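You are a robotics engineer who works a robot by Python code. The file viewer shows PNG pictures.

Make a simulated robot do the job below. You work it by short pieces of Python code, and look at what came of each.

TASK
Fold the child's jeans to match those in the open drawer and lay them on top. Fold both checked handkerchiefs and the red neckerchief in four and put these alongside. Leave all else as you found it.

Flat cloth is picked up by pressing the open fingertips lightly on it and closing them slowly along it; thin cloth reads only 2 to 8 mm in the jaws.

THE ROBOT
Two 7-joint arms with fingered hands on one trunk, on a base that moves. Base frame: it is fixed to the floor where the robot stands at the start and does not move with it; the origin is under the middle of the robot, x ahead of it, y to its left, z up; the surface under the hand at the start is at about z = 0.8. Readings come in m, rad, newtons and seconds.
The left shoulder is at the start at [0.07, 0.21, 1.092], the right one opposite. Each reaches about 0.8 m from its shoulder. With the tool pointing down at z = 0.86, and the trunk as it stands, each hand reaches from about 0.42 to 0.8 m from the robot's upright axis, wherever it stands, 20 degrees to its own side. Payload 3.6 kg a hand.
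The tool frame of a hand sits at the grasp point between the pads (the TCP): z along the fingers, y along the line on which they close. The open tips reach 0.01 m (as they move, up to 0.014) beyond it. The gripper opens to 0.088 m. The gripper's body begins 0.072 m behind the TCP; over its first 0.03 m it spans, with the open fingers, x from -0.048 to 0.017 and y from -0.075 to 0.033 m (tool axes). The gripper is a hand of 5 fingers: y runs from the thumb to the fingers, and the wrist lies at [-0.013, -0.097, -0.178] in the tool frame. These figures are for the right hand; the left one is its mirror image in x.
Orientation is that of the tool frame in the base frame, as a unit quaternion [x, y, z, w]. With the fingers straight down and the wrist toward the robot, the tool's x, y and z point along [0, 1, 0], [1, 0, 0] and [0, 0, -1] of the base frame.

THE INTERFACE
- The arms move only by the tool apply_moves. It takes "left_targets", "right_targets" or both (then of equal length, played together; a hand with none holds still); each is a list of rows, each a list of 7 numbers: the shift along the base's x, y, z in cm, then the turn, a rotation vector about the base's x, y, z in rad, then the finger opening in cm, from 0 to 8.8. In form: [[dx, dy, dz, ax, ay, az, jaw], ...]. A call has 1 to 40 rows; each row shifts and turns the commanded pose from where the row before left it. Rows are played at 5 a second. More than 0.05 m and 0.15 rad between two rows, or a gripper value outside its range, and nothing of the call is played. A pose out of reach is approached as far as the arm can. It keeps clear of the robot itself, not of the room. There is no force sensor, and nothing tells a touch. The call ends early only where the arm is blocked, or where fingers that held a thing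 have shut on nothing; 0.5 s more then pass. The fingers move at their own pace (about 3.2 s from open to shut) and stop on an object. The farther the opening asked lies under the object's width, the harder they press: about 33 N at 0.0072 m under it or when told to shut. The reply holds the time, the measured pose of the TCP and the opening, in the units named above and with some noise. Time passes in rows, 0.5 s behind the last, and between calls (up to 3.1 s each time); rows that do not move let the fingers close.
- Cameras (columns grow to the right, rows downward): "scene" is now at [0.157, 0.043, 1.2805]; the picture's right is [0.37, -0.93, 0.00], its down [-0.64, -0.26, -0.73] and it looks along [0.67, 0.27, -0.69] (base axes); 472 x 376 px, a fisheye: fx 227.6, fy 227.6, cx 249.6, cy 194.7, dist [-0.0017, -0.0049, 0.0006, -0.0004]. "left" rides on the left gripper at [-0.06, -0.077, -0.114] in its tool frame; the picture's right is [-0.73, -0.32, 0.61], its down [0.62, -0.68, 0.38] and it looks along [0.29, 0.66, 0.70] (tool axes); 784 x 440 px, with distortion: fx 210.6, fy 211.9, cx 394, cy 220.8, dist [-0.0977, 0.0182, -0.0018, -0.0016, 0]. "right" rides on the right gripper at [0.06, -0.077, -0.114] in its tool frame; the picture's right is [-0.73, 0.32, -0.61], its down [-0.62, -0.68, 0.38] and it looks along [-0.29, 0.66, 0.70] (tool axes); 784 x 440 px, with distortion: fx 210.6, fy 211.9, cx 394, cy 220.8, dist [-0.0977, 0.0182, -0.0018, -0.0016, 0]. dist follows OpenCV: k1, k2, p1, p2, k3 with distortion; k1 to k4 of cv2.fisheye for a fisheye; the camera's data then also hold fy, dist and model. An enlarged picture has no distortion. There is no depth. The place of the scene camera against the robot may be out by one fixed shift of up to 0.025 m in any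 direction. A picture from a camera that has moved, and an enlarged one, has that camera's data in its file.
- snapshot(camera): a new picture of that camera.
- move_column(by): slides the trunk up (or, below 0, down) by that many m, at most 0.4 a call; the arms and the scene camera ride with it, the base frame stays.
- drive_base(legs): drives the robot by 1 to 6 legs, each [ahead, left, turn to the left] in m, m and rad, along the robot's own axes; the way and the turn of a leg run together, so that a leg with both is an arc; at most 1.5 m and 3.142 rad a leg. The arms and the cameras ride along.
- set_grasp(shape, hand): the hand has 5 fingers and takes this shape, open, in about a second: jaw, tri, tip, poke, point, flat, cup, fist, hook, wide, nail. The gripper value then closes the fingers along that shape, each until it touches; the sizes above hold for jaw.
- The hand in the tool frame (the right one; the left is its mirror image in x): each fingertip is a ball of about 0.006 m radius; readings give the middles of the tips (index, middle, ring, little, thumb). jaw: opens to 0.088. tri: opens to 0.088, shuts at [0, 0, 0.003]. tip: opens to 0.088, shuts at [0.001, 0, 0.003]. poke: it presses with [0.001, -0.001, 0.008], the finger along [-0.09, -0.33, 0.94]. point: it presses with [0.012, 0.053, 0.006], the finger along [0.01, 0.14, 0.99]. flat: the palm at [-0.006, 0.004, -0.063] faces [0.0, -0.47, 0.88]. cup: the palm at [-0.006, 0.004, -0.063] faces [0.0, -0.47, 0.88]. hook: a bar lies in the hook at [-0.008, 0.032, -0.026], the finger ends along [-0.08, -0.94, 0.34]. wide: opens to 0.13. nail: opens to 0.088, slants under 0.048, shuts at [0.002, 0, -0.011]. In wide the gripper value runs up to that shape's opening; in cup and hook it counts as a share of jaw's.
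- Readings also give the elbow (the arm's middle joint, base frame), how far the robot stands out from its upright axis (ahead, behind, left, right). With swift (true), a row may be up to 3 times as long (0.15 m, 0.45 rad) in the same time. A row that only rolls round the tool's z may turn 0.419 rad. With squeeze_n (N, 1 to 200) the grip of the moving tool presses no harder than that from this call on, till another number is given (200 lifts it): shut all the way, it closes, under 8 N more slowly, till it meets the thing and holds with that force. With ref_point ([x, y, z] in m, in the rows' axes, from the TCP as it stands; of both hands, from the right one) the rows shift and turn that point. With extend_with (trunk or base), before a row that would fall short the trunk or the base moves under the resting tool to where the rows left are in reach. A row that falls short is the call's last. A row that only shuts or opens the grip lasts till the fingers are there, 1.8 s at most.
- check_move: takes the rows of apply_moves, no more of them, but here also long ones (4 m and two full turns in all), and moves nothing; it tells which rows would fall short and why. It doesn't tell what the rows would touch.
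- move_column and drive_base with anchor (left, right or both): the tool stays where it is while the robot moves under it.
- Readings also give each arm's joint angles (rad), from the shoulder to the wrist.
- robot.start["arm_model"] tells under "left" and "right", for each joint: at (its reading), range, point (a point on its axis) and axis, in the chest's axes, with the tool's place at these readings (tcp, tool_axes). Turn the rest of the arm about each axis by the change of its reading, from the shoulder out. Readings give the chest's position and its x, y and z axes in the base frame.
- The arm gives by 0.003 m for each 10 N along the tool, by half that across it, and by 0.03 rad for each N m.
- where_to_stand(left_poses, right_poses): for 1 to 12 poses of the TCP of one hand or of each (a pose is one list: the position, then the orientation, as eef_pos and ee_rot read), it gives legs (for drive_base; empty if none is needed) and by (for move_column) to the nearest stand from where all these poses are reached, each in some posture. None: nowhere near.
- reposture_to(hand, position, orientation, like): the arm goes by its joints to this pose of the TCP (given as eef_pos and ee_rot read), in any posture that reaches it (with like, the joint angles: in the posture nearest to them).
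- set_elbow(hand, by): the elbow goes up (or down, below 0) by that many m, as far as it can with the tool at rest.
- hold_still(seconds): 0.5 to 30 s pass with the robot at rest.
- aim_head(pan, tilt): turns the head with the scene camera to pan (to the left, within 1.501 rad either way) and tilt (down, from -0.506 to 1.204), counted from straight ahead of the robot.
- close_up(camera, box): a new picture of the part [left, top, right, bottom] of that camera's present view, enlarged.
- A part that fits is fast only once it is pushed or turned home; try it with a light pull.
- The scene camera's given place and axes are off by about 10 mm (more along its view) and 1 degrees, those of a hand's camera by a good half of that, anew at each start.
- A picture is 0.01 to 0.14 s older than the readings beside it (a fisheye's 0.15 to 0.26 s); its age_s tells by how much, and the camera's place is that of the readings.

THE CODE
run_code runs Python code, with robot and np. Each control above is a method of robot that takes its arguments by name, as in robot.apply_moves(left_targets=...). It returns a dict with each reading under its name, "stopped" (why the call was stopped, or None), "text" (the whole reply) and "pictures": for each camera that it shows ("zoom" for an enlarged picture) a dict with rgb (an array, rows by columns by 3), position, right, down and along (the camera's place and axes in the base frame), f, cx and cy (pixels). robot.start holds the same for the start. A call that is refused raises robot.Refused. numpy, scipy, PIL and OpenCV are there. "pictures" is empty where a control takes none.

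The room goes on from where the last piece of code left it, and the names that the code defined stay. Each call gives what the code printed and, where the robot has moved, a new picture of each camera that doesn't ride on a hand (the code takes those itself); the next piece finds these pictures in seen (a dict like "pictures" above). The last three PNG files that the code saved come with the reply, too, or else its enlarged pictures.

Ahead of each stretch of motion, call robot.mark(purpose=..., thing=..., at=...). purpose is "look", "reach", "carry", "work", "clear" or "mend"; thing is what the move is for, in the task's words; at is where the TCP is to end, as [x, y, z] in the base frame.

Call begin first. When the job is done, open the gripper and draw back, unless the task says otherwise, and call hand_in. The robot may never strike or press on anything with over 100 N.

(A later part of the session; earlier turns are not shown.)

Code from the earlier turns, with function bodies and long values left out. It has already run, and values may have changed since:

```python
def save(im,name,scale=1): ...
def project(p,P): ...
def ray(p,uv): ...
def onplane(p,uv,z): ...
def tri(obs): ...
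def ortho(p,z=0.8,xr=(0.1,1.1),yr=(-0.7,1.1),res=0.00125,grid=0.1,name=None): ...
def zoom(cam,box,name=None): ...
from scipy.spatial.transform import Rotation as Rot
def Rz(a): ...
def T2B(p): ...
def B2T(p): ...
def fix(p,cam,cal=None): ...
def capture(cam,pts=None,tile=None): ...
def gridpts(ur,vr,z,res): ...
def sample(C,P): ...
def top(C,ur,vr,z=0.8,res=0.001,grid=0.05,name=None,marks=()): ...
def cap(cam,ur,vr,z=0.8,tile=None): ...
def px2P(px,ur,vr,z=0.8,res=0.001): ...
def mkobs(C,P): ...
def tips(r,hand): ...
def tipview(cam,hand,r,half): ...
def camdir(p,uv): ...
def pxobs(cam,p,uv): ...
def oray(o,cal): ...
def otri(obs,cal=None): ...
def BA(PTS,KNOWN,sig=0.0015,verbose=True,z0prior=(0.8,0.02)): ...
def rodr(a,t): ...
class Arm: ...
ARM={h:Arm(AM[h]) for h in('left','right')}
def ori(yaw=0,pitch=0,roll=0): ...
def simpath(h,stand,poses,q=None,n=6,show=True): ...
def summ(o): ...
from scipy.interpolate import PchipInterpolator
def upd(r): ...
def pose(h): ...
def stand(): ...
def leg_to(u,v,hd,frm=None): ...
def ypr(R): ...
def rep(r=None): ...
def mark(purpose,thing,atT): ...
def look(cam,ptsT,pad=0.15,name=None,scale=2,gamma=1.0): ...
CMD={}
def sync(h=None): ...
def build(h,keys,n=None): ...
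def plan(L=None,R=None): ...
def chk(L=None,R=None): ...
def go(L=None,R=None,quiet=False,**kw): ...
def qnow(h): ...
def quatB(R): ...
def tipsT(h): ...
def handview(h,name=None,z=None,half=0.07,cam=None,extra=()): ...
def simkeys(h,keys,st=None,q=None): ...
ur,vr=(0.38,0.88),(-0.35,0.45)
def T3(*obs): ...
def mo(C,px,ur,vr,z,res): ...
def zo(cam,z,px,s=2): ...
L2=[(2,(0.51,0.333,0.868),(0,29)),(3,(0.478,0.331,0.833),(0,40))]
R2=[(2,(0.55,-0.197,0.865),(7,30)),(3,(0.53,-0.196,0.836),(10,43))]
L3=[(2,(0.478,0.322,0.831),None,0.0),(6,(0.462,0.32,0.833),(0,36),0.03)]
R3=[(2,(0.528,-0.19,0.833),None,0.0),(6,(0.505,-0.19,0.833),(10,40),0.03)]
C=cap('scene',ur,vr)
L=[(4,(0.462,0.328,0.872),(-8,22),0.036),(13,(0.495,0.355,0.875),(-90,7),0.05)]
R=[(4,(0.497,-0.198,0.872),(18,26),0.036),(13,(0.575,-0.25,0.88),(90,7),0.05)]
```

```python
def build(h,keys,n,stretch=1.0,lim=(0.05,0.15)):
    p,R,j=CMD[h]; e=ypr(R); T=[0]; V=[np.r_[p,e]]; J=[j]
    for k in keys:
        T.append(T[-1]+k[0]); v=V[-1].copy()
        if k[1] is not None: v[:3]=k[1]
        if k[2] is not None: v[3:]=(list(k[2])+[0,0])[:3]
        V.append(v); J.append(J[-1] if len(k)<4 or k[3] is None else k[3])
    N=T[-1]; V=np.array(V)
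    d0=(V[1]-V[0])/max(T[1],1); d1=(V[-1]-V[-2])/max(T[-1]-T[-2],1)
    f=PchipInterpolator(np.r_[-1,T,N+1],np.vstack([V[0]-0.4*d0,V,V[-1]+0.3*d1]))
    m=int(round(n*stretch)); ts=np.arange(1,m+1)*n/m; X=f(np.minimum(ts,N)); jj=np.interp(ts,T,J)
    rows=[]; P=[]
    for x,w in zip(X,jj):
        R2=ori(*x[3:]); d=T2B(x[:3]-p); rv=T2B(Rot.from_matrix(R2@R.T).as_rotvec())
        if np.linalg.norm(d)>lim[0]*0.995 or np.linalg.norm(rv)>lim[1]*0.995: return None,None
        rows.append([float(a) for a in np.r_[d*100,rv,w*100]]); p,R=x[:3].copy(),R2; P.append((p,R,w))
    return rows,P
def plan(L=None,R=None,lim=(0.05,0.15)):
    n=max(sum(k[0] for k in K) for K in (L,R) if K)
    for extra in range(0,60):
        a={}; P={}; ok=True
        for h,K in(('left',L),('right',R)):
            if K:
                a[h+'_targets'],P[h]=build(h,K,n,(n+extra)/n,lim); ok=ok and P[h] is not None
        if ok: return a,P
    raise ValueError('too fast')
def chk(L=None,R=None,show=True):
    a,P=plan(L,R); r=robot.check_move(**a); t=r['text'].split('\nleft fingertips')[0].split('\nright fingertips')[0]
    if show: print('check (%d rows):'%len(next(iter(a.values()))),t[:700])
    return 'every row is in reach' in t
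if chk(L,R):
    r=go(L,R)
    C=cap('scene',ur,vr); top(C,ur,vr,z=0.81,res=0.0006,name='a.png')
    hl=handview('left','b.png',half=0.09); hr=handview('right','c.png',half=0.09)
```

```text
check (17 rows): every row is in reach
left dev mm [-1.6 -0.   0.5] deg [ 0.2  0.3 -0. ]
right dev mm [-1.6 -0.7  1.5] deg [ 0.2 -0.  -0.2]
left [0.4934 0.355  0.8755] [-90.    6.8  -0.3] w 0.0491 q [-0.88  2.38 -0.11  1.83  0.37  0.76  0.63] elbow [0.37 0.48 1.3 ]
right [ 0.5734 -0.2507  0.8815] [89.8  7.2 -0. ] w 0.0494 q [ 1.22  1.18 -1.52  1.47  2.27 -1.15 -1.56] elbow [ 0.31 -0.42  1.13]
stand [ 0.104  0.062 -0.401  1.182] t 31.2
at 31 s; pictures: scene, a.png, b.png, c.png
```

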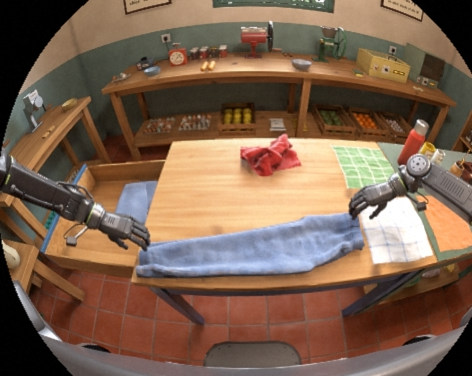

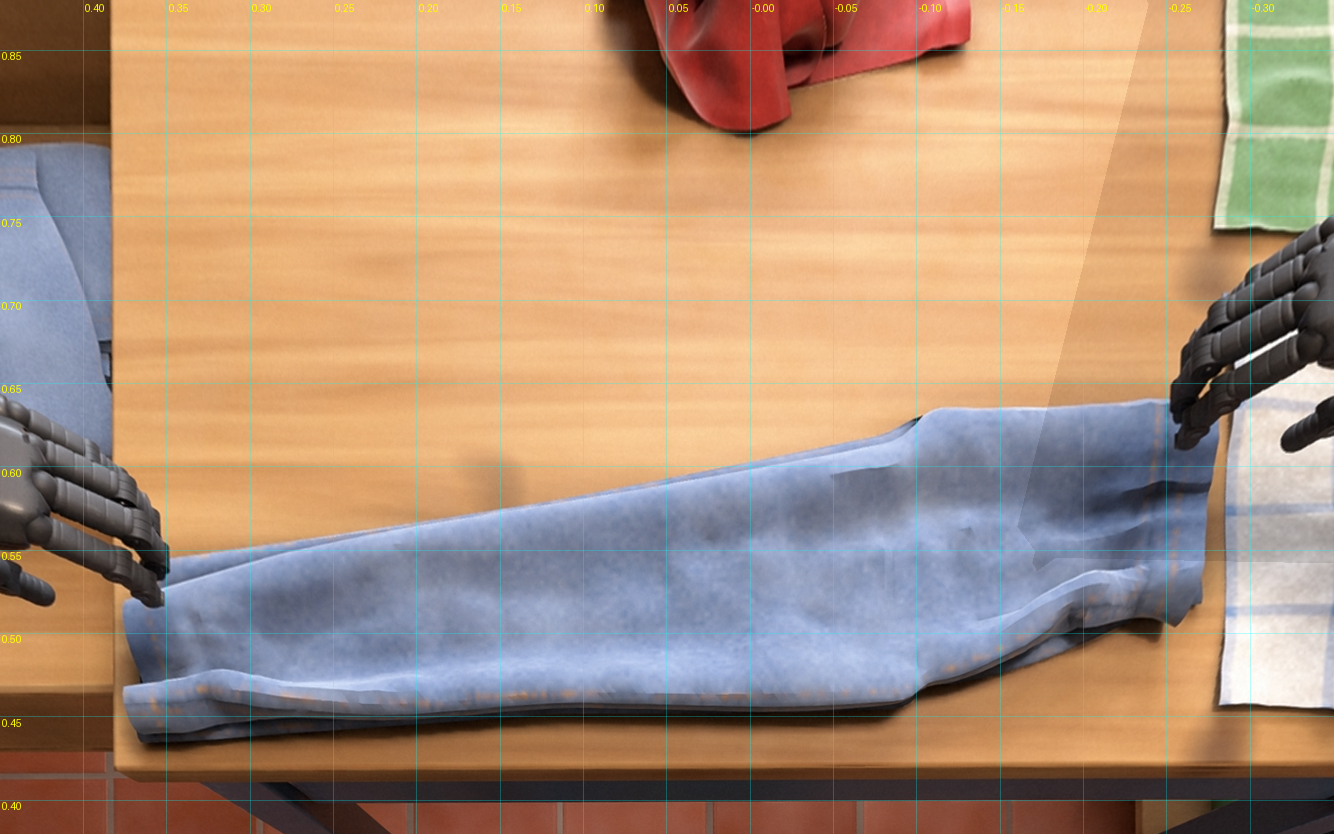

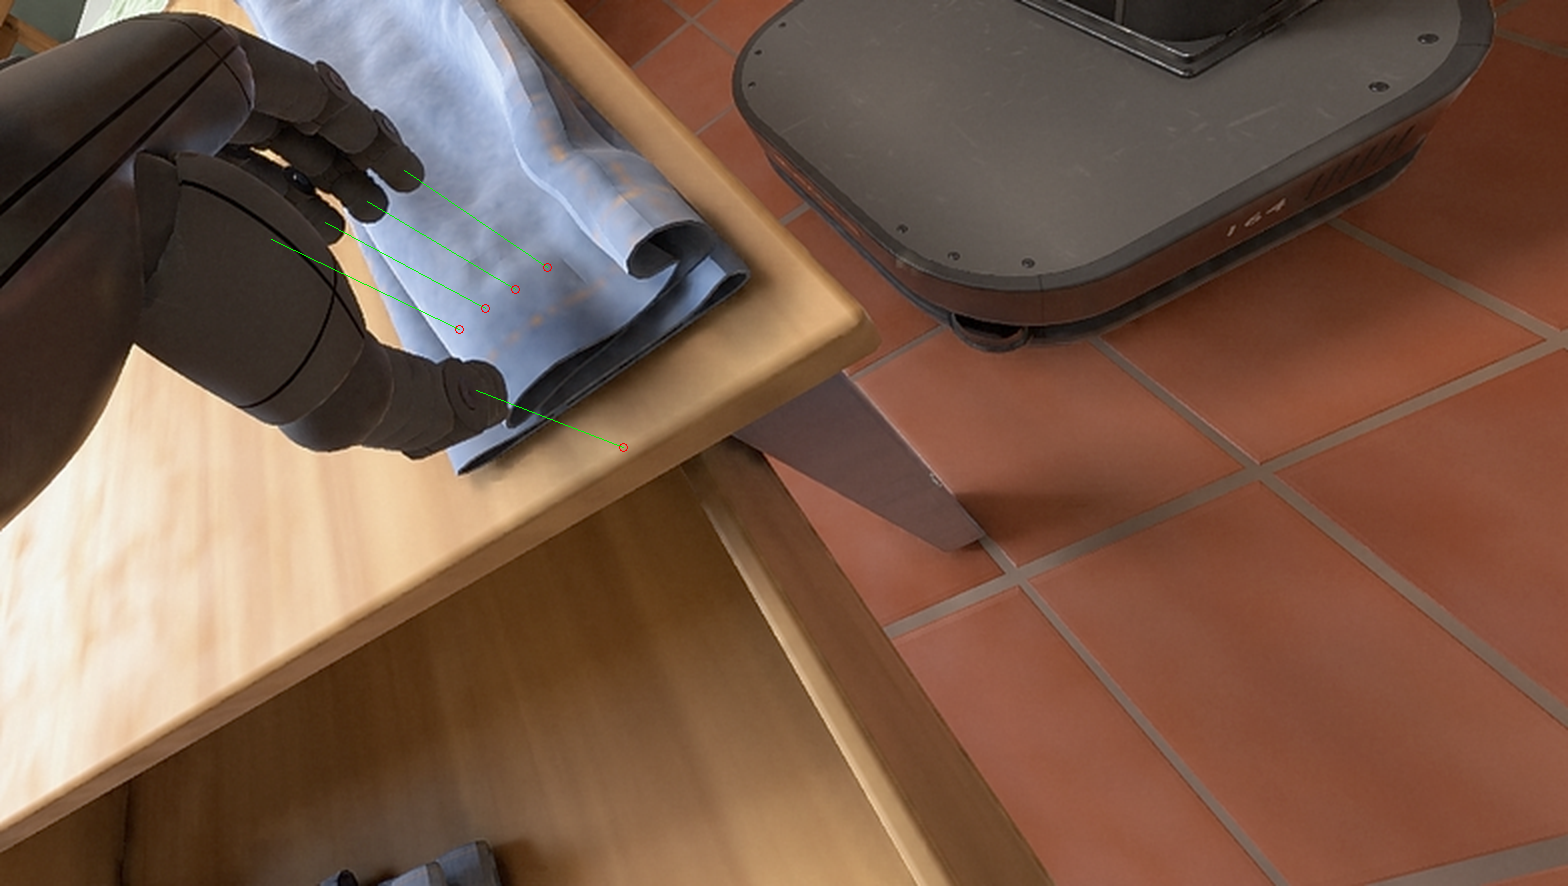

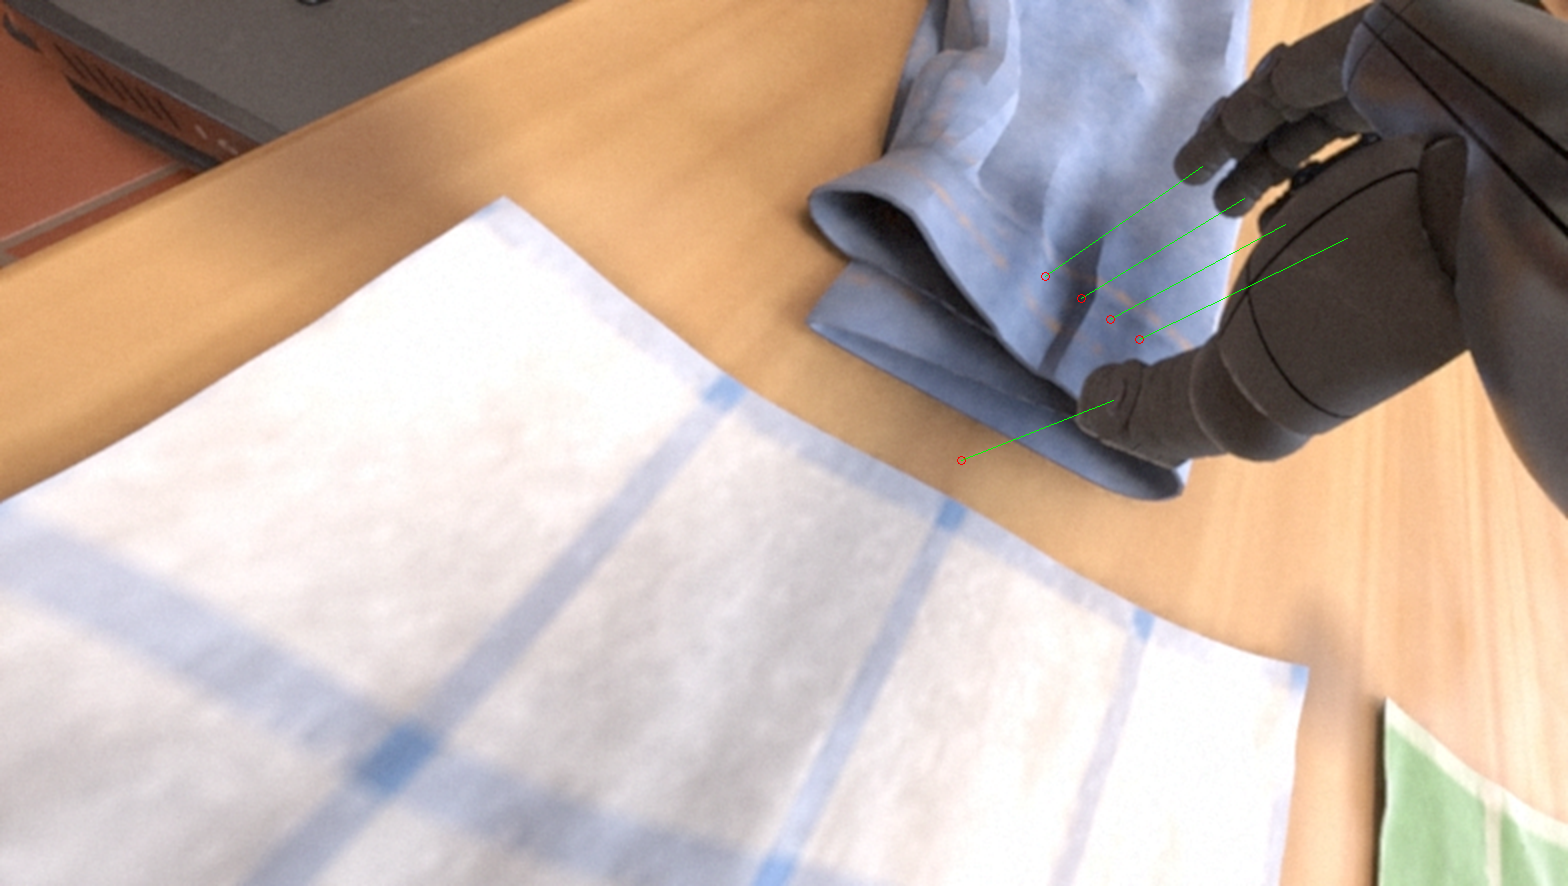

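```python
Ld=[(4,(0.489,0.350,0.822),None),(2,(0.489,0.350,0.810),None)]
Rd=[(4,(0.574,-0.247,0.822),None),(2,(0.574,-0.247,0.809),None)]
Lc=[(11,(0.489,0.331,0.811),(-90,3),0.0),(2,None,None,0.0),(3,(0.49,0.322,0.842),(-90,0))]
Rc=[(11,(0.574,-0.228,0.810),(90,3),0.0),(2,None,None,0.0),(3,(0.574,-0.222,0.835),(90,0))]
Lf=[(4,(0.493,0.27,0.905),(-90,-8)),(4,(0.496,0.19,0.925),(-90,-18)),(4,(0.499,0.11,0.885),(-90,-30)),(3,(0.50,0.075,0.84),(-90,-38))]
chk(Ld+Lc+Lf,Rd+Rc); simkeys('left',Ld+Lc+Lf)
r=go(Ld,Rd)
print(tipsT('left').round(4),tipsT('right').round(4))
hl=handview('left','b.png',half=0.06); hr=handview('right','c.png',half=0.06)
```

```text
check (37 rows): left hand would fall short: row 32, 33, 34, 35, 36, 37 (row 32: joint 1, 2 at its end (1 is at the shoulder); short by 0.012 m and 0.035 rad; another posture of the arm reaches the last pose; with extend_with the robot looks for a place from which the rows are in reach)
left [0.489 0.35  0.822] err 0.000 worst 0.000 margin 0.02 j1 [-1.13  2.23  0.14  1.74  0.14  0.67  0.76] elbow [0.36 0.51 1.24]
left [0.489 0.35  0.81 ] err 0.002 worst 0.002 margin 0.00 j1 [-1.15  2.39  0.    1.72  0.49  0.71  0.48] elbow [0.39 0.48 1.25]
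left [0.489 0.331 0.811] err 0.000 worst 0.001 margin 0.00 j1 [-1.15  2.33  0.13  1.8   0.24  0.55  0.72] elbow [0.38 0.49 1.24]
left [0.489 0.331 0.811] err 0.000 worst 0.000 margin 0.00 j1 [-1.15  2.3   0.15  1.8   0.18  0.54  0.77] elbow [0.38 0.49 1.24]
left [0.49  0.322 0.842] err 0.000 worst 0.000 margin 0.13 j1 [-1.02  2.3   0.14  1.9  -0.    0.49  0.99] elbow [0.37 0.49 1.27]
left [0.493 0.27  0.905] err 0.000 worst 0.000 margin 0.11 j2 [-0.82  2.46  0.2   2.09 -0.34  0.38  1.57] elbow [0.37 0.46 1.33]
left [0.496 0.19  0.925] err 0.000 worst 0.000 margin 0.04 j2 [-1.    2.52  0.65  2.12 -1.2   0.58  2.65] elbow [0.41 0.43 1.31]
left [0.499 0.11  0.885] err 0.071 worst 0.071 margin 0.00 j1 [-1.15  2.57  0.87  2.14 -1.5   0.77  3.  ] elbow [0.43 0.42 1.28]
left [0.5   0.075 0.84 ] err 0.137 worst 0.137 margin 0.00 j1 [-1.15  2.57  0.83  2.15 -1.53  0.77  3.  ] elbow [0.43 0.42 1.27]
left dev mm [-1.7  0.2  2.9] deg [ 0.3  0.2 -0. ]
right dev mm [-1.9 -0.5  4.7] deg [-0.2 -0.1 -0.3]
left [0.4873 0.3502 0.8129] [-90.    6.7  -0.2] w 0.0489 q [-1.13  2.3   0.06  1.74  0.32  0.67  0.6 ] elbow [0.38 0.5  1.24]
right [ 0.5721 -0.2475  0.8137] [89.7  6.8 -0.1] w 0.0497 q [ 1.08  1.09 -1.52  1.35  2.28 -1.08 -1.69] elbow [ 0.32 -0.41  1.1 ]
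stand [ 0.104  0.062 -0.401  1.182] t 33.0
[[0.4822 0.3195 0.814 ]
 [0.4966 0.3191 0.8139]
 [0.5101 0.318  0.8171]
 [0.5229 0.3187 0.8261]
 [0.4872 0.3812 0.8078]] [[ 0.5669 -0.2174  0.8149]
 [ 0.5817 -0.2162  0.8149]
 [ 0.5948 -0.2166  0.8174]
 [ 0.6084 -0.2161  0.8272]
 [ 0.5716 -0.2794  0.8073]]
at 33 s; pictures: scene, b.png, c.png
```

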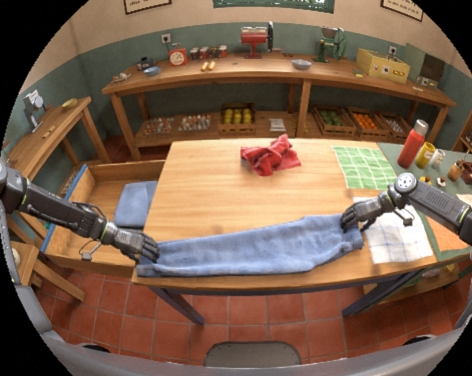

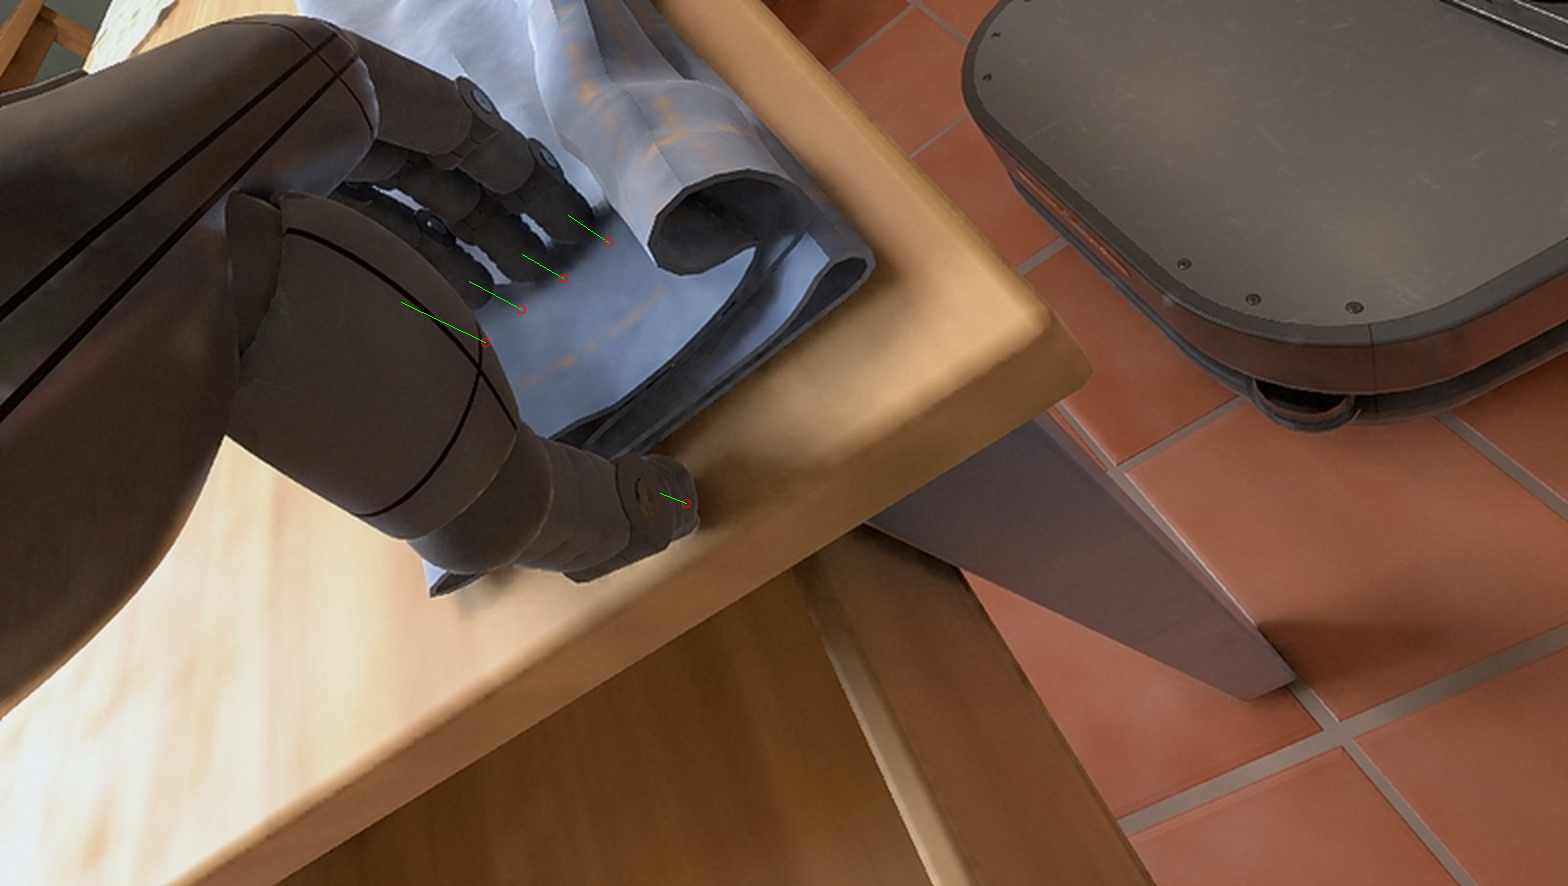

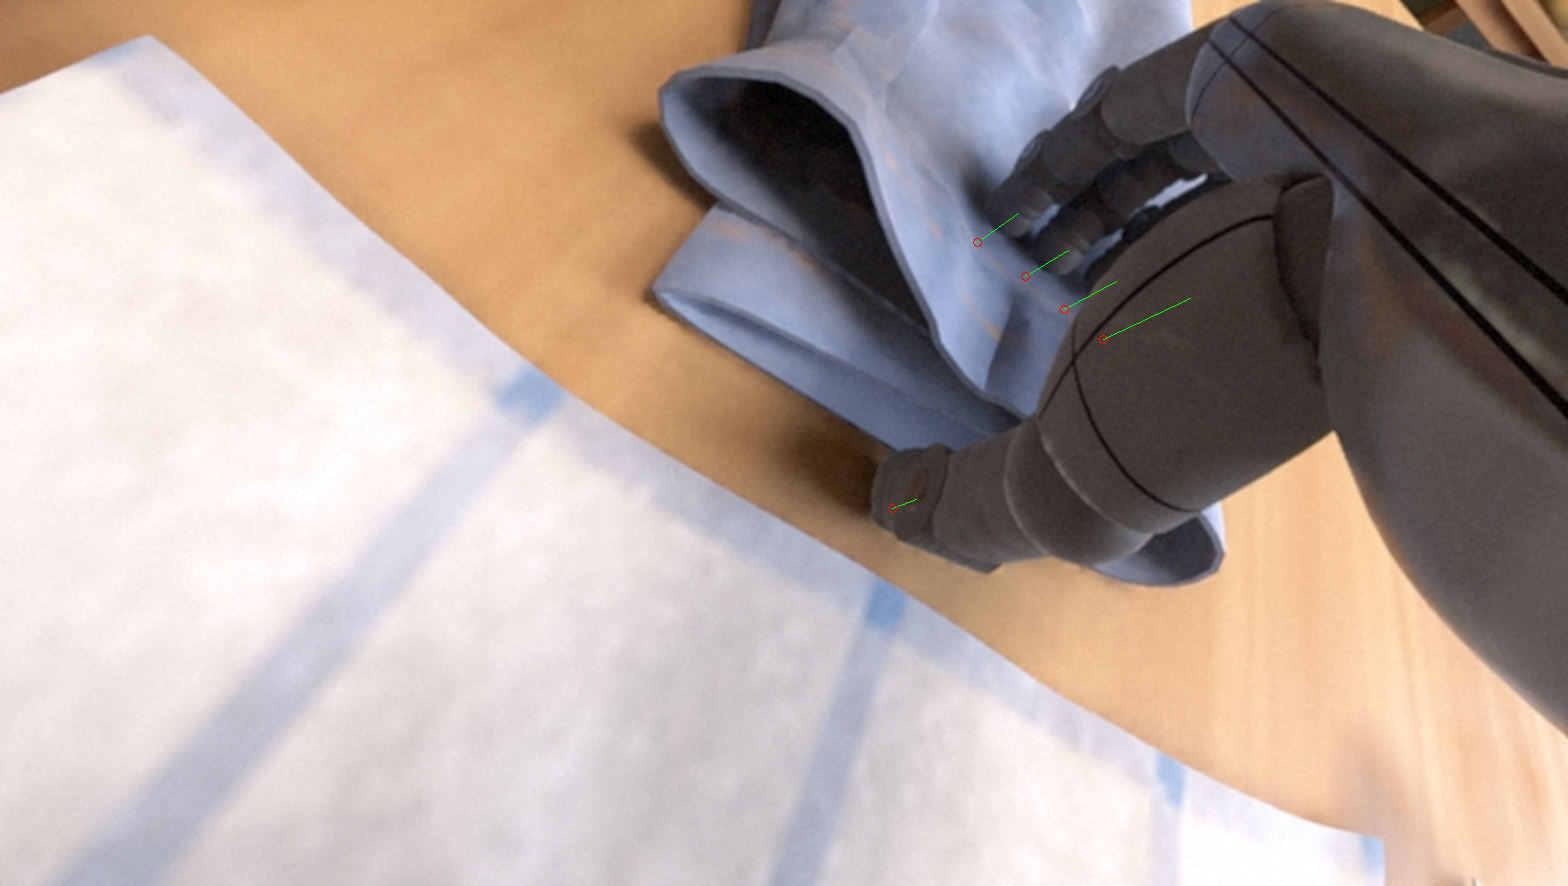

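```python
st=stand(); q0=qnow('left')
o=simpath('left',st,[((0.489,0.350,0.89),ori(-90,7))],q=q0); qa=o[-1][3]
best=[]
for seed in ([1.2,1.2,-1.5,1.7,2.2,-1.1,-1.5],[0.6,1.25,-1.0,1.8,2.2,-1.1,-1.5],[1.8,1.2,-2.0,1.8,2.4,-0.9,-1.5]):
    p1=Rz(-np.radians(st[2]))@(np.array((0.489,0.35,0.89))-[st[0],st[1],st[3]]); R1=Rz(-np.radians(st[2]))@ori(-90,7)
    q1,err,mg,P=ARM['left'].ik(p1,R1,seed); print('seed',q1.round(2),round(err,4),(P[3]+[st[0],st[1],st[3]]).round(2))
    for t in np.linspace(0,1,9):
        x,Rm,P,A=ARM['left'].fk(qa+(q1-qa)*t); print('   ',round(t,2),(x+[st[0],st[1],st[3]]).round(3),Rm[:,2].round(2),(P[3]+[st[0],st[1],st[3]]).round(2))
    simkeys('left',Ld+Lc[:1]+Lf,q=q1); best.append(q1)
```

```text
left [0.489 0.35  0.89 ] err 0.000 worst 0.000 margin 0.33 j1 [-0.82  2.21  0.01  1.86  0.04  0.72  0.93] elbow [0.33 0.51 1.29]
seed [ 1.15  1.42 -1.52  1.86  2.22 -1.01 -1.46] 0.0001 [0.24 0.57 1.15]
    0.0 [0.487 0.353 0.89 ] [ 0.   -0.12 -0.99] [0.33 0.52 1.29]
    0.12 [0.549 0.414 0.921] [ 0.34 -0.03 -0.94] [0.28 0.54 1.3 ]
    0.25 [0.577 0.489 0.943] [ 0.5   0.18 -0.85] [0.24 0.55 1.29]
    0.38 [0.573 0.55  0.941] [ 0.47  0.36 -0.8 ] [0.2  0.57 1.27]
    0.5 [0.552 0.575 0.916] [ 0.35  0.44 -0.83] [0.18 0.57 1.24]
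    0.62 [0.53  0.556 0.882] [ 0.21  0.4  -0.89] [0.18 0.58 1.21]
    0.75 [0.514 0.5   0.858] [ 0.11  0.27 -0.96] [0.19 0.58 1.18]
    0.88 [0.502 0.426 0.86 ] [ 0.05  0.09 -0.99] [0.21 0.58 1.16]
    1.0 [0.487 0.353 0.89 ] [ 0.   -0.12 -0.99] [0.24 0.57 1.15]
left [0.489 0.35  0.822] err 0.000 worst 0.000 margin 0.50 j6 [ 0.97  1.32 -1.5   1.74  2.22 -0.91 -1.6 ] elbow [0.26 0.56 1.13]
left [0.489 0.35  0.81 ] err 0.000 worst 0.000 margin 0.50 j6 [ 0.87  1.3  -1.41  1.71  2.2  -0.91 -1.61] elbow [0.26 0.56 1.12]
left [0.489 0.331 0.811] err 0.000 worst 0.000 margin 0.53 j6 [ 0.87  1.28 -1.39  1.8   2.03 -0.88 -1.42] elbow [0.27 0.56 1.11]
left [0.493 0.27  0.905] err 0.000 worst 0.000 margin 0.33 j6 [ 1.16  1.21 -1.4   2.09  1.7  -1.08 -0.79] elbow [0.3  0.55 1.13]
left [0.496 0.19  0.925] err 0.000 worst 0.000 margin 0.28 j6 [ 1.49  0.9  -1.68  2.12  1.56 -1.14 -0.36] elbow [0.39 0.49 1.16]
left [0.499 0.11  0.885] err 0.000 worst 0.000 margin 0.32 j6 [ 1.64  0.44 -1.96  1.93  1.51 -1.09 -0.08] elbow [0.46 0.37 1.19]
left [0.5   0.075 0.84 ] err 0.000 worst 0.000 margin 0.32 j6 [ 1.61  0.17 -2.08  1.72  1.53 -1.09 -0.01] elbow [0.48 0.3  1.18]
seed [ 0.66  1.39 -0.97  1.86  2.12 -1.08 -1.4 ] 0.0001 [0.23 0.57 1.13]
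    0.0 [0.487 0.353 0.89 ] [ 0.   -0.12 -0.99] [0.33 0.52 1.29]
    0.12 [0.552 0.4   0.916] [ 0.34 -0.05 -0.94] [0.29 0.54 1.29]
    0.25 [0.588 0.464 0.936] [ 0.5   0.15 -0.85] [0.25 0.55 1.28]
    0.38 [0.591 0.522 0.938] [ 0.49  0.34 -0.8 ] [0.22 0.56 1.26]
    0.5 [0.573 0.553 0.919] [ 0.37  0.44 -0.82] [0.2  0.57 1.24]
    0.62 [0.548 0.544 0.89 ] [ 0.23  0.42 -0.88] [0.19 0.58 1.21]
    0.75 [0.526 0.498 0.867] [ 0.11  0.3  -0.95] [0.2  0.58 1.18]
    0.88 [0.506 0.429 0.865] [ 0.05  0.12 -0.99] [0.21 0.58 1.15]
    1.0 [0.487 0.353 0.89 ] [ 0.   -0.12 -0.99] [0.23 0.57 1.13]
left [0.489 0.35  0.822] err 0.000 worst 0.000 margin 0.41 j6 [ 0.6   1.29 -1.05  1.74  2.09 -1.   -1.53] elbow [0.25 0.56 1.1 ]
left [0.489 0.35  0.81 ] err 0.000 worst 0.000 margin 0.43 j6 [ 0.58  1.27 -1.06  1.71  2.09 -0.99 -1.55] elbow [0.25 0.56 1.1 ]
left [0.489 0.331 0.811] err 0.000 worst 0.000 margin 0.46 j6 [ 0.64  1.26 -1.1   1.8   1.95 -0.95 -1.39] elbow [0.26 0.55 1.09]
left [0.493 0.27  0.905] err 0.000 worst 0.000 margin 0.27 j6 [ 1.    1.19 -1.21  2.09  1.66 -1.14 -0.79] elbow [0.3  0.55 1.12]
left [0.496 0.19  0.925] err 0.000 worst 0.000 margin 0.25 j6 [ 1.45  0.9  -1.64  2.12  1.54 -1.16 -0.36] elbow [0.39 0.49 1.16]
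left [0.499 0.11  0.885] err 0.000 worst 0.000 margin 0.32 j6 [ 1.63  0.44 -1.95  1.93  1.51 -1.09 -0.08] elbow [0.46 0.37 1.19]
left [0.5   0.075 0.84 ] err 0.000 worst 0.000 margin 0.32 j6 [ 1.61  0.17 -2.08  1.72  1.53 -1.09 -0.01] elbow [0.48 0.3  1.18]
seed [ 1.7   1.39 -2.14  1.86  2.33 -0.93 -1.54] 0.0 [0.25 0.57 1.18]
    0.0 [0.487 0.353 0.89 ] [ 0.   -0.12 -0.99] [0.33 0.52 1.29]
    0.12 [0.544 0.431 0.926] [ 0.34 -0.01 -0.94] [0.27 0.54 1.3 ]
    0.25 [0.563 0.514 0.947] [ 0.49  0.2  -0.85] [0.22 0.56 1.29]
    0.38 [0.55  0.573 0.936] [ 0.45  0.37 -0.81] [0.18 0.57 1.27]
    0.5 [0.529 0.585 0.9  ] [ 0.32  0.41 -0.85] [0.16 0.58 1.23]
    0.62 [0.515 0.548 0.86 ] [ 0.2   0.33 -0.92] [0.17 0.58 1.2 ]
    0.75 [0.508 0.481 0.841] [ 0.11  0.19 -0.98] [0.19 0.58 1.17]
    0.88 [0.5   0.41  0.852] [ 0.05  0.04 -1.  ] [0.22 0.57 1.16]
    1.0 [0.487 0.353 0.89 ] [ 0.   -0.12 -0.99] [0.25 0.57 1.18]
left [0.489 0.35  0.822] err 0.000 worst 0.000 margin 0.55 j6 [ 1.23  1.32 -1.81  1.74  2.31 -0.86 -1.65] elbow [0.27 0.56 1.14]
left [0.489 0.35  0.81 ] err 0.000 worst 0.000 margin 0.54 j6 [ 1.04  1.3  -1.61  1.71  2.26 -0.88 -1.65] elbow [0.27 0.56 1.13]
left [0.489 0.331 0.811] err 0.000 worst 0.000 margin 0.56 j6 [ 0.99  1.28 -1.53  1.8   2.07 -0.85 -1.45] elbow [0.27 0.56 1.12]
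left [0.493 0.27  0.905] err 0.000 worst 0.000 margin 0.37 j6 [ 1.25  1.21 -1.5   2.09  1.72 -1.05 -0.8 ] elbow [0.3  0.55 1.14]
left [0.496 0.19  0.925] err 0.000 worst 0.000 margin 0.29 j6 [ 1.52  0.89 -1.71  2.12  1.57 -1.12 -0.36] elbow [0.39 0.49 1.17]
left [0.499 0.11  0.885] err 0.000 worst 0.000 margin 0.33 j6 [ 1.64  0.44 -1.96  1.93  1.51 -1.09 -0.08] elbow [0.46 0.37 1.19]
left [0.5   0.075 0.84 ] err 0.000 worst 0.000 margin 0.32 j6 [ 1.61  0.17 -2.08  1.72  1.53 -1.09 -0.01] elbow [0.48 0.3  1.18]
at 33 s; pictures: none, as the robot has not moved
```

```python
mark('mend',"child's jeans",(0.489,0.35,0.81))
r=go([(4,(0.489,0.352,0.885),None)],quiet=True)
def repost(h,p,e,like):
    r=upd(robot.reposture_to(hand=h,position=[float(x) for x in T2B(p)],orientation=quatB(ori(*e)),like=[float(x) for x in like]))
    CMD[h][0]=np.array(p,float); CMD[h][1]=ori(*e); rep(r); return r
try:
    repost('left',(0.489,0.35,0.88),(-90,7),best[1])
    if chk(Ld+Lc+Lf,[(1,None,None)]):
        r=go(Ld); print(tipsT('left').round(4))
        hl=handview('left','b.png',half=0.06)
except robot.Refused as e: print('refused',e)
```

```text
left [0.4888 0.3496 0.8801] [-90.2   7.2  -0. ] w 0.0489 q [ 0.64  1.39 -0.98  1.86  2.13 -1.06 -1.43] elbow [0.24 0.57 1.13]
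right [ 0.5724 -0.2474  0.8139] [89.7  6.6 -0.1] w 0.051 q [ 1.08  1.08 -1.52  1.34  2.28 -1.08 -1.69] elbow [ 0.32 -0.41  1.1 ]
stand [ 0.104  0.062 -0.401  1.182] t 37.5
check (37 rows): every row is in reach
left dev mm [-0.1 -0.   2.8] deg [ 0.2 -0.2  0. ]
left [0.4889 0.35   0.8128] [-90.    6.8   0.2] w 0.0489 q [ 0.55  1.29 -1.02  1.74  2.08 -0.99 -1.54] elbow [0.25 0.56 1.1 ]
right [ 0.5722 -0.2478  0.8135] [89.8  6.8 -0.1] w 0.0489 q [ 1.08  1.08 -1.52  1.34  2.28 -1.08 -1.69] elbow [ 0.32 -0.41  1.1 ]
stand [ 0.104  0.062 -0.401  1.182] t 39.2
[[0.4838 0.3193 0.8139]
 [0.4982 0.3189 0.8139]
 [0.5117 0.3178 0.8172]
 [0.5245 0.3185 0.8262]
 [0.4887 0.3814 0.8067]]
at 39 s; pictures: scene, b.png
```

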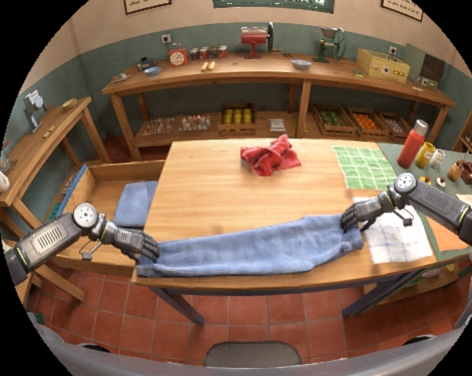

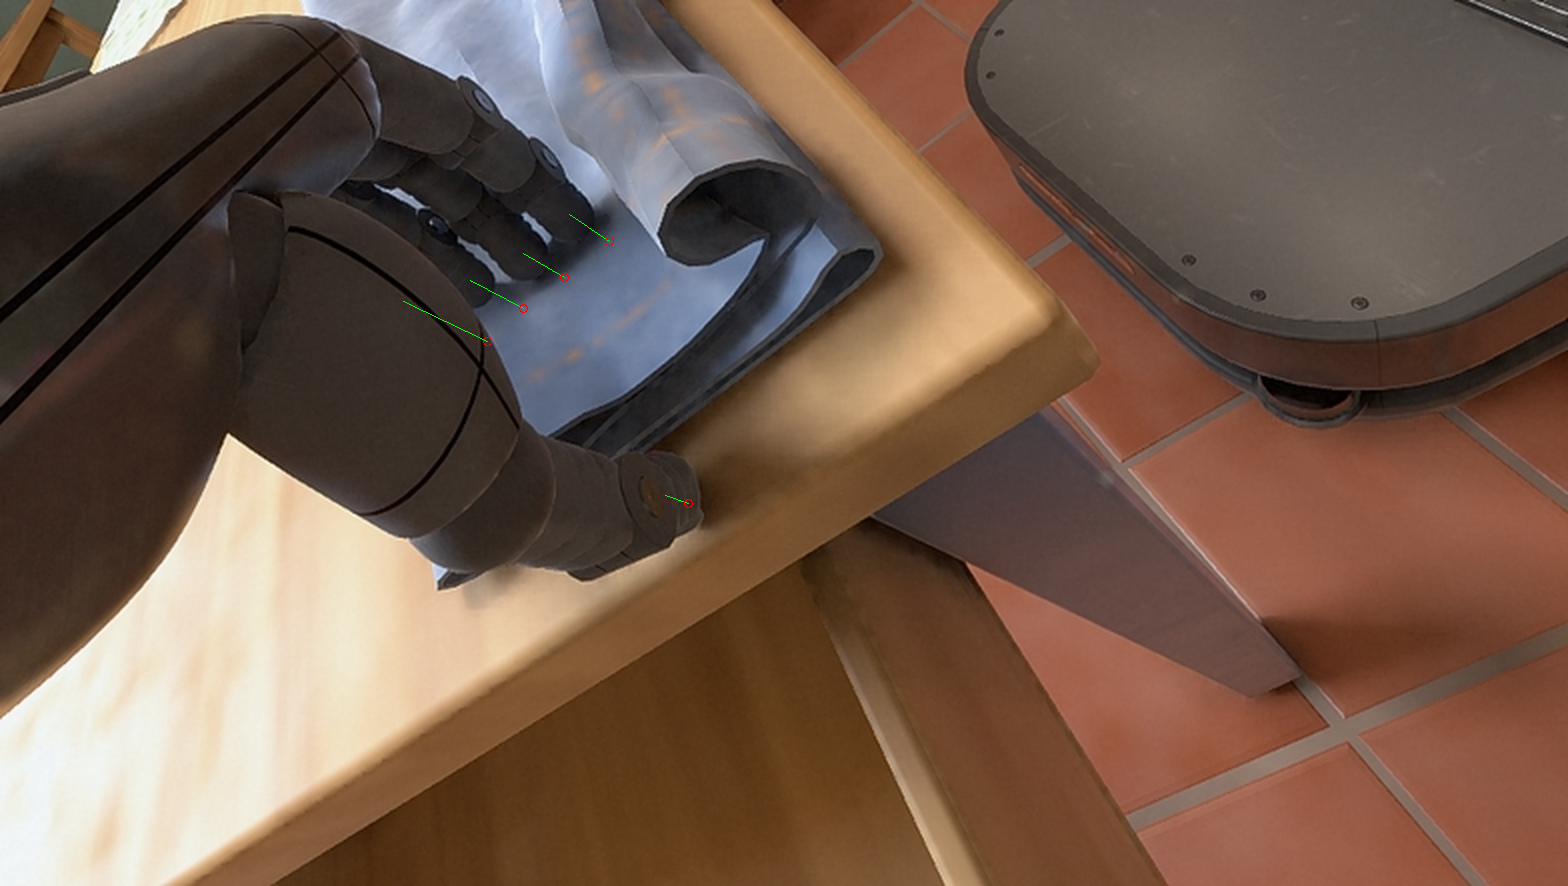

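```python
mark('work',"child's jeans",(0.50,0.075,0.84))
Lc=[(11,(0.489,0.331,0.8105),(-90,3),0.0),(2,None,None,0.0),(3,(0.49,0.318,0.85),(-90,0))]
Rc=[(11,(0.574,-0.228,0.8095),(90,3),0.0),(2,None,None,0.0),(3,(0.574,-0.223,0.835),(90,0))]
r=go(Lc,Rc,squeeze_n=14)
hl=handview('left','b.png',half=0.06); hr=handview('right','c.png',half=0.06)
zz=look('scene',[(0.40,0.42,0.8),(0.40,-0.3,0.8),(0.7,0.42,0.85),(0.7,-0.3,0.85)],pad=0.02,name='a.png',scale=2.5)
```

```text
left dev mm [ 0.6 -0.3  0.5] deg [-0.1  0.1  0.1]
right dev mm [-1.6 -1.   0.9] deg [ 0.1 -0.2 -0. ]
left [0.4906 0.3177 0.8505] [-89.9   0.1  -0.1] w 0.0068 q [ 0.66  1.29 -1.03  1.94  1.85 -1.01 -1.19] elbow [0.26 0.56 1.11]
right [ 0.5724 -0.224   0.8359] [90.   0.1 -0.2] w 0.0068 q [ 1.21  1.1  -1.61  1.52  2.11 -1.01 -1.45] elbow [ 0.33 -0.41  1.12]
stand [ 0.104  0.062 -0.401  1.182] t 43.0
at 43 s; pictures: scene, b.png, c.png, a.png
```

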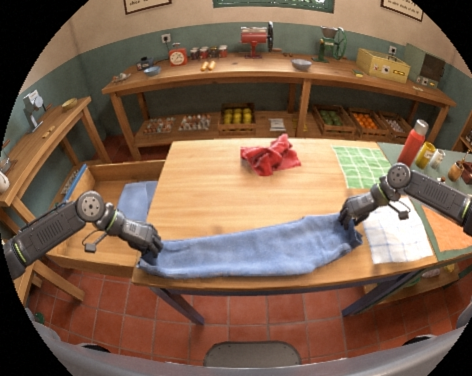

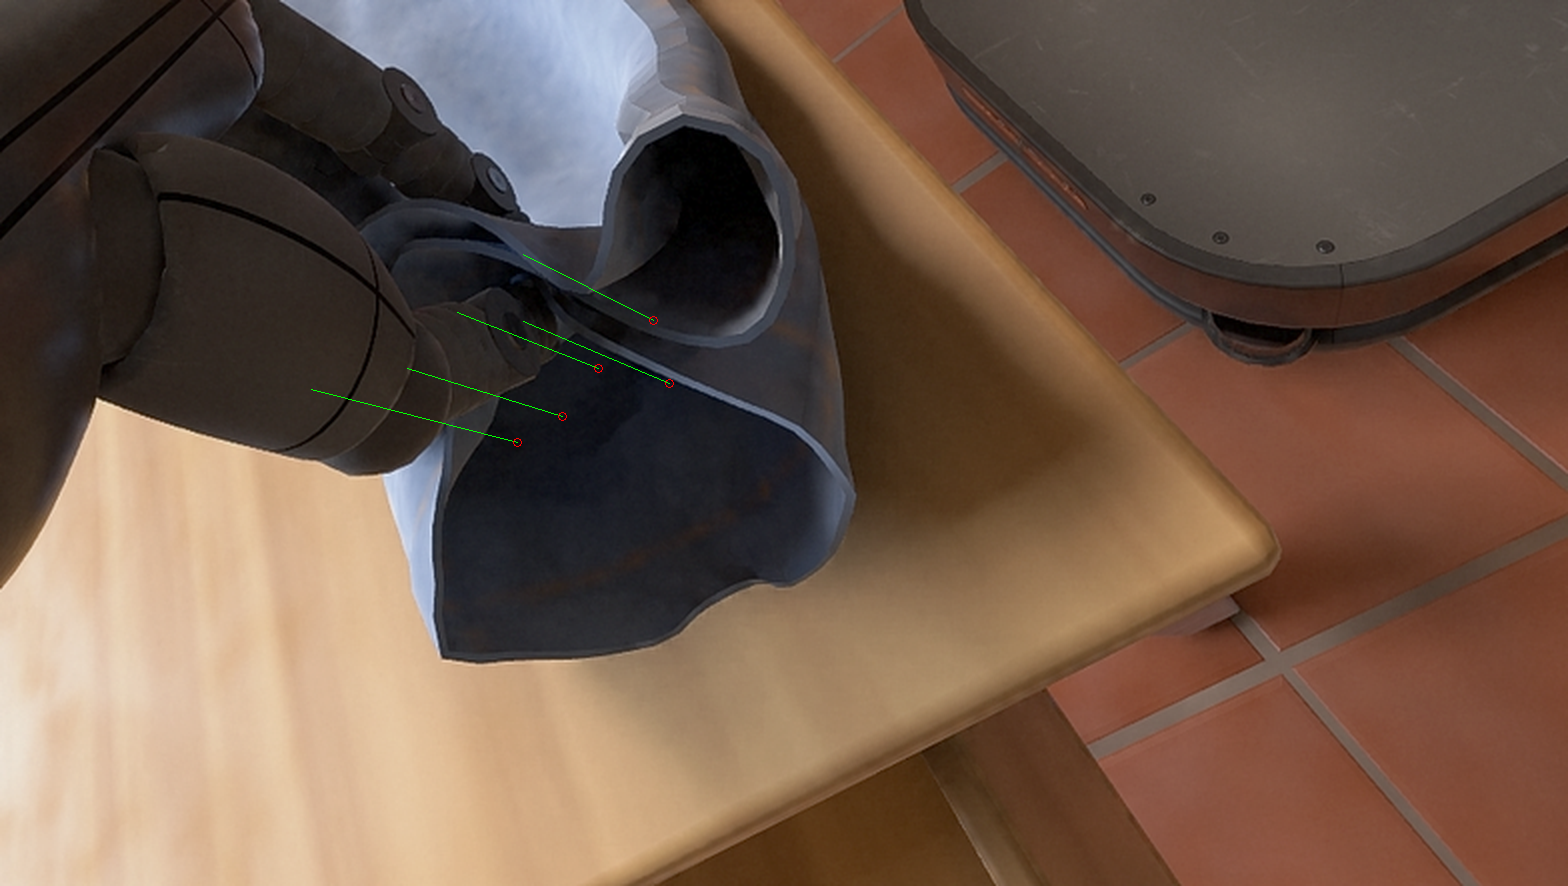

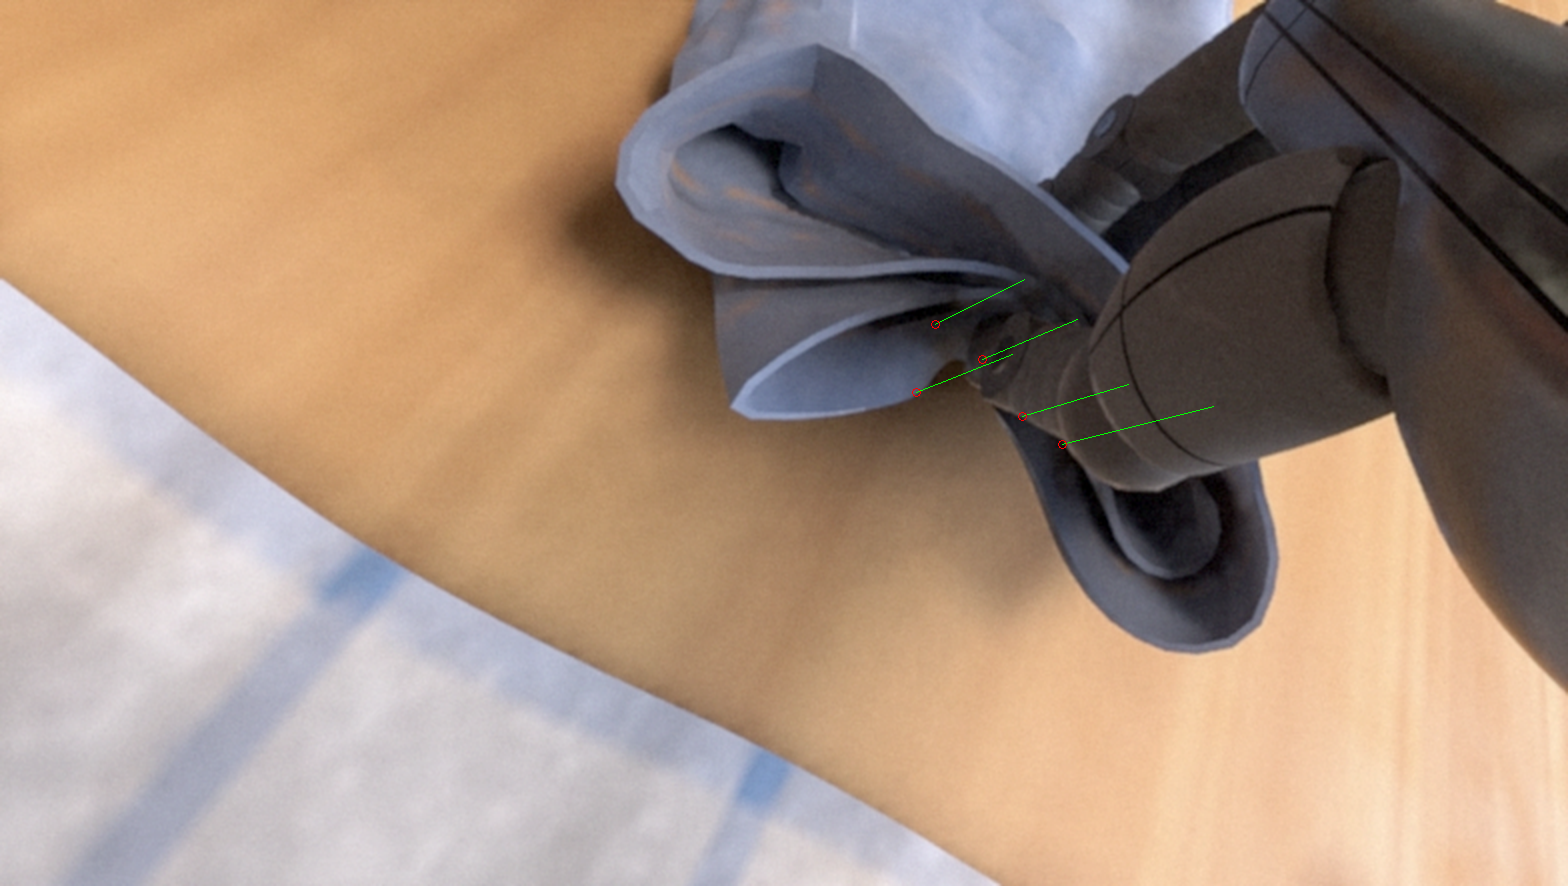

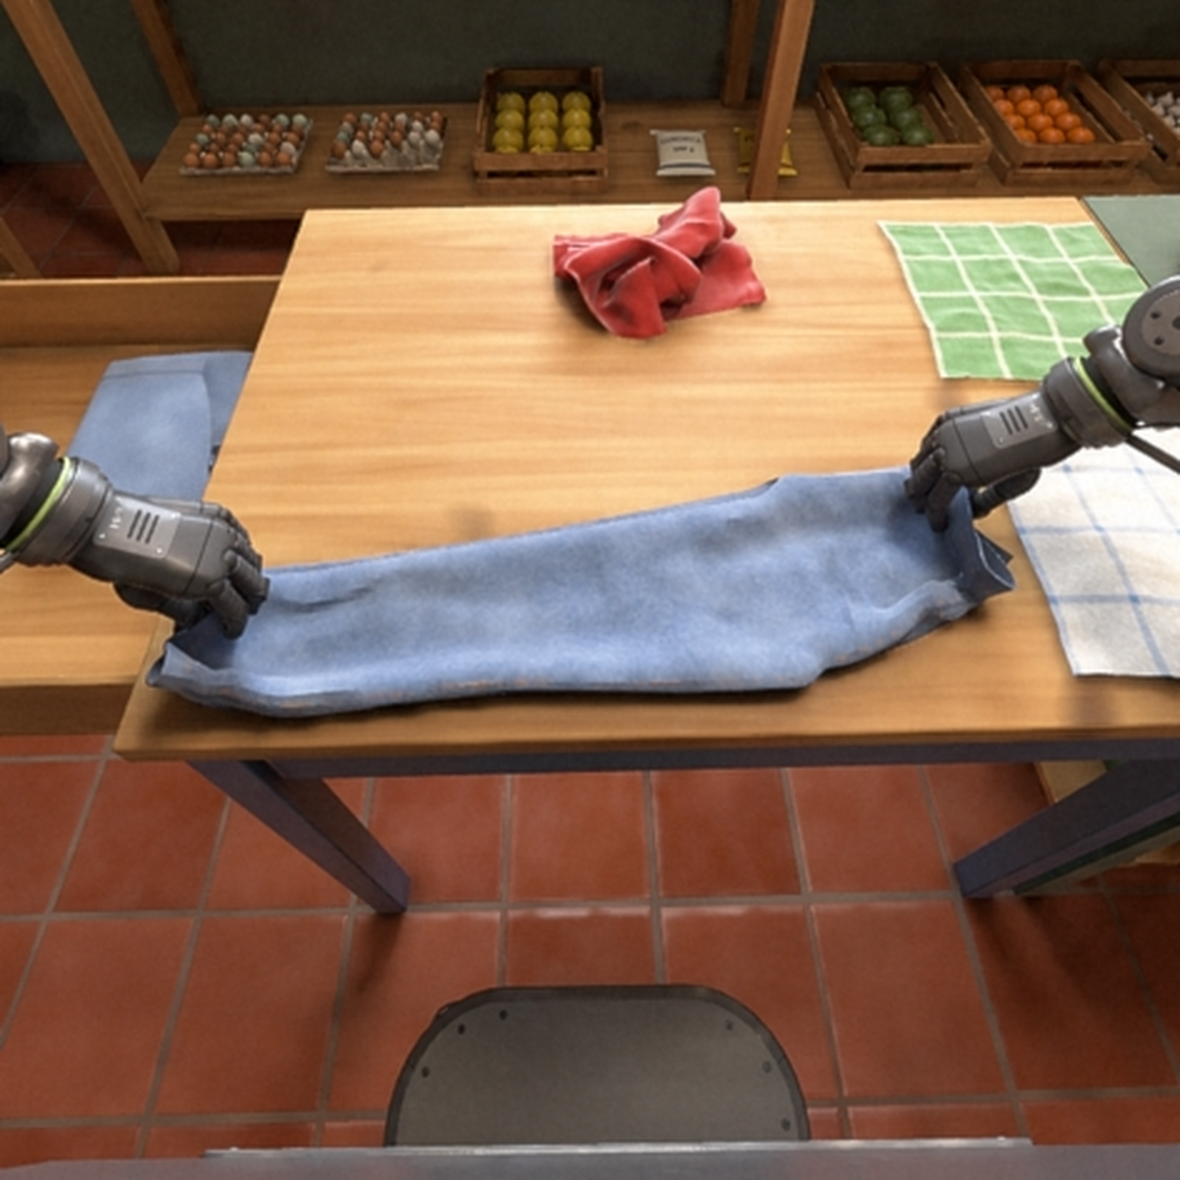

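```python
Lf=[(3,(0.493,0.272,0.905),(-90,-10)),(3,(0.496,0.195,0.932),(-90,-22)),(3,(0.499,0.112,0.897),(-90,-34)),(4,(0.501,0.068,0.843),(-90,-45))]
if chk(Lf):
    r=go(Lf)
    C=cap('scene',ur,vr); top(C,ur,vr,z=0.82,res=0.0006,name='a.png')
    zz=look('left',[(0.43,0.25,0.8),(0.43,0.0,0.8),(0.6,0.25,0.85),(0.6,0.0,0.85)],pad=0.02,name='b.png',gamma=0.75)
```

```text
check (13 rows): every row is in reach
left dev mm [ 0.6 -0.5 -0.2] deg [-0.2  0.1  0.1]
left [0.5016 0.0675 0.8428] [-90.1 -44.8  -0.2] w 0.0049 q [ 1.58  0.1  -2.03  1.67  1.53 -1.25  0.01] elbow [0.48 0.27 1.17]
right [ 0.5723 -0.225   0.8357] [90.   0.2 -0.2] w 0.0036 q [ 1.22  1.11 -1.61  1.54  2.11 -1.01 -1.44] elbow [ 0.32 -0.41  1.12]
stand [ 0.104  0.062 -0.401  1.178] t 46.9
at 47 s; pictures: scene, a.png, b.png
```

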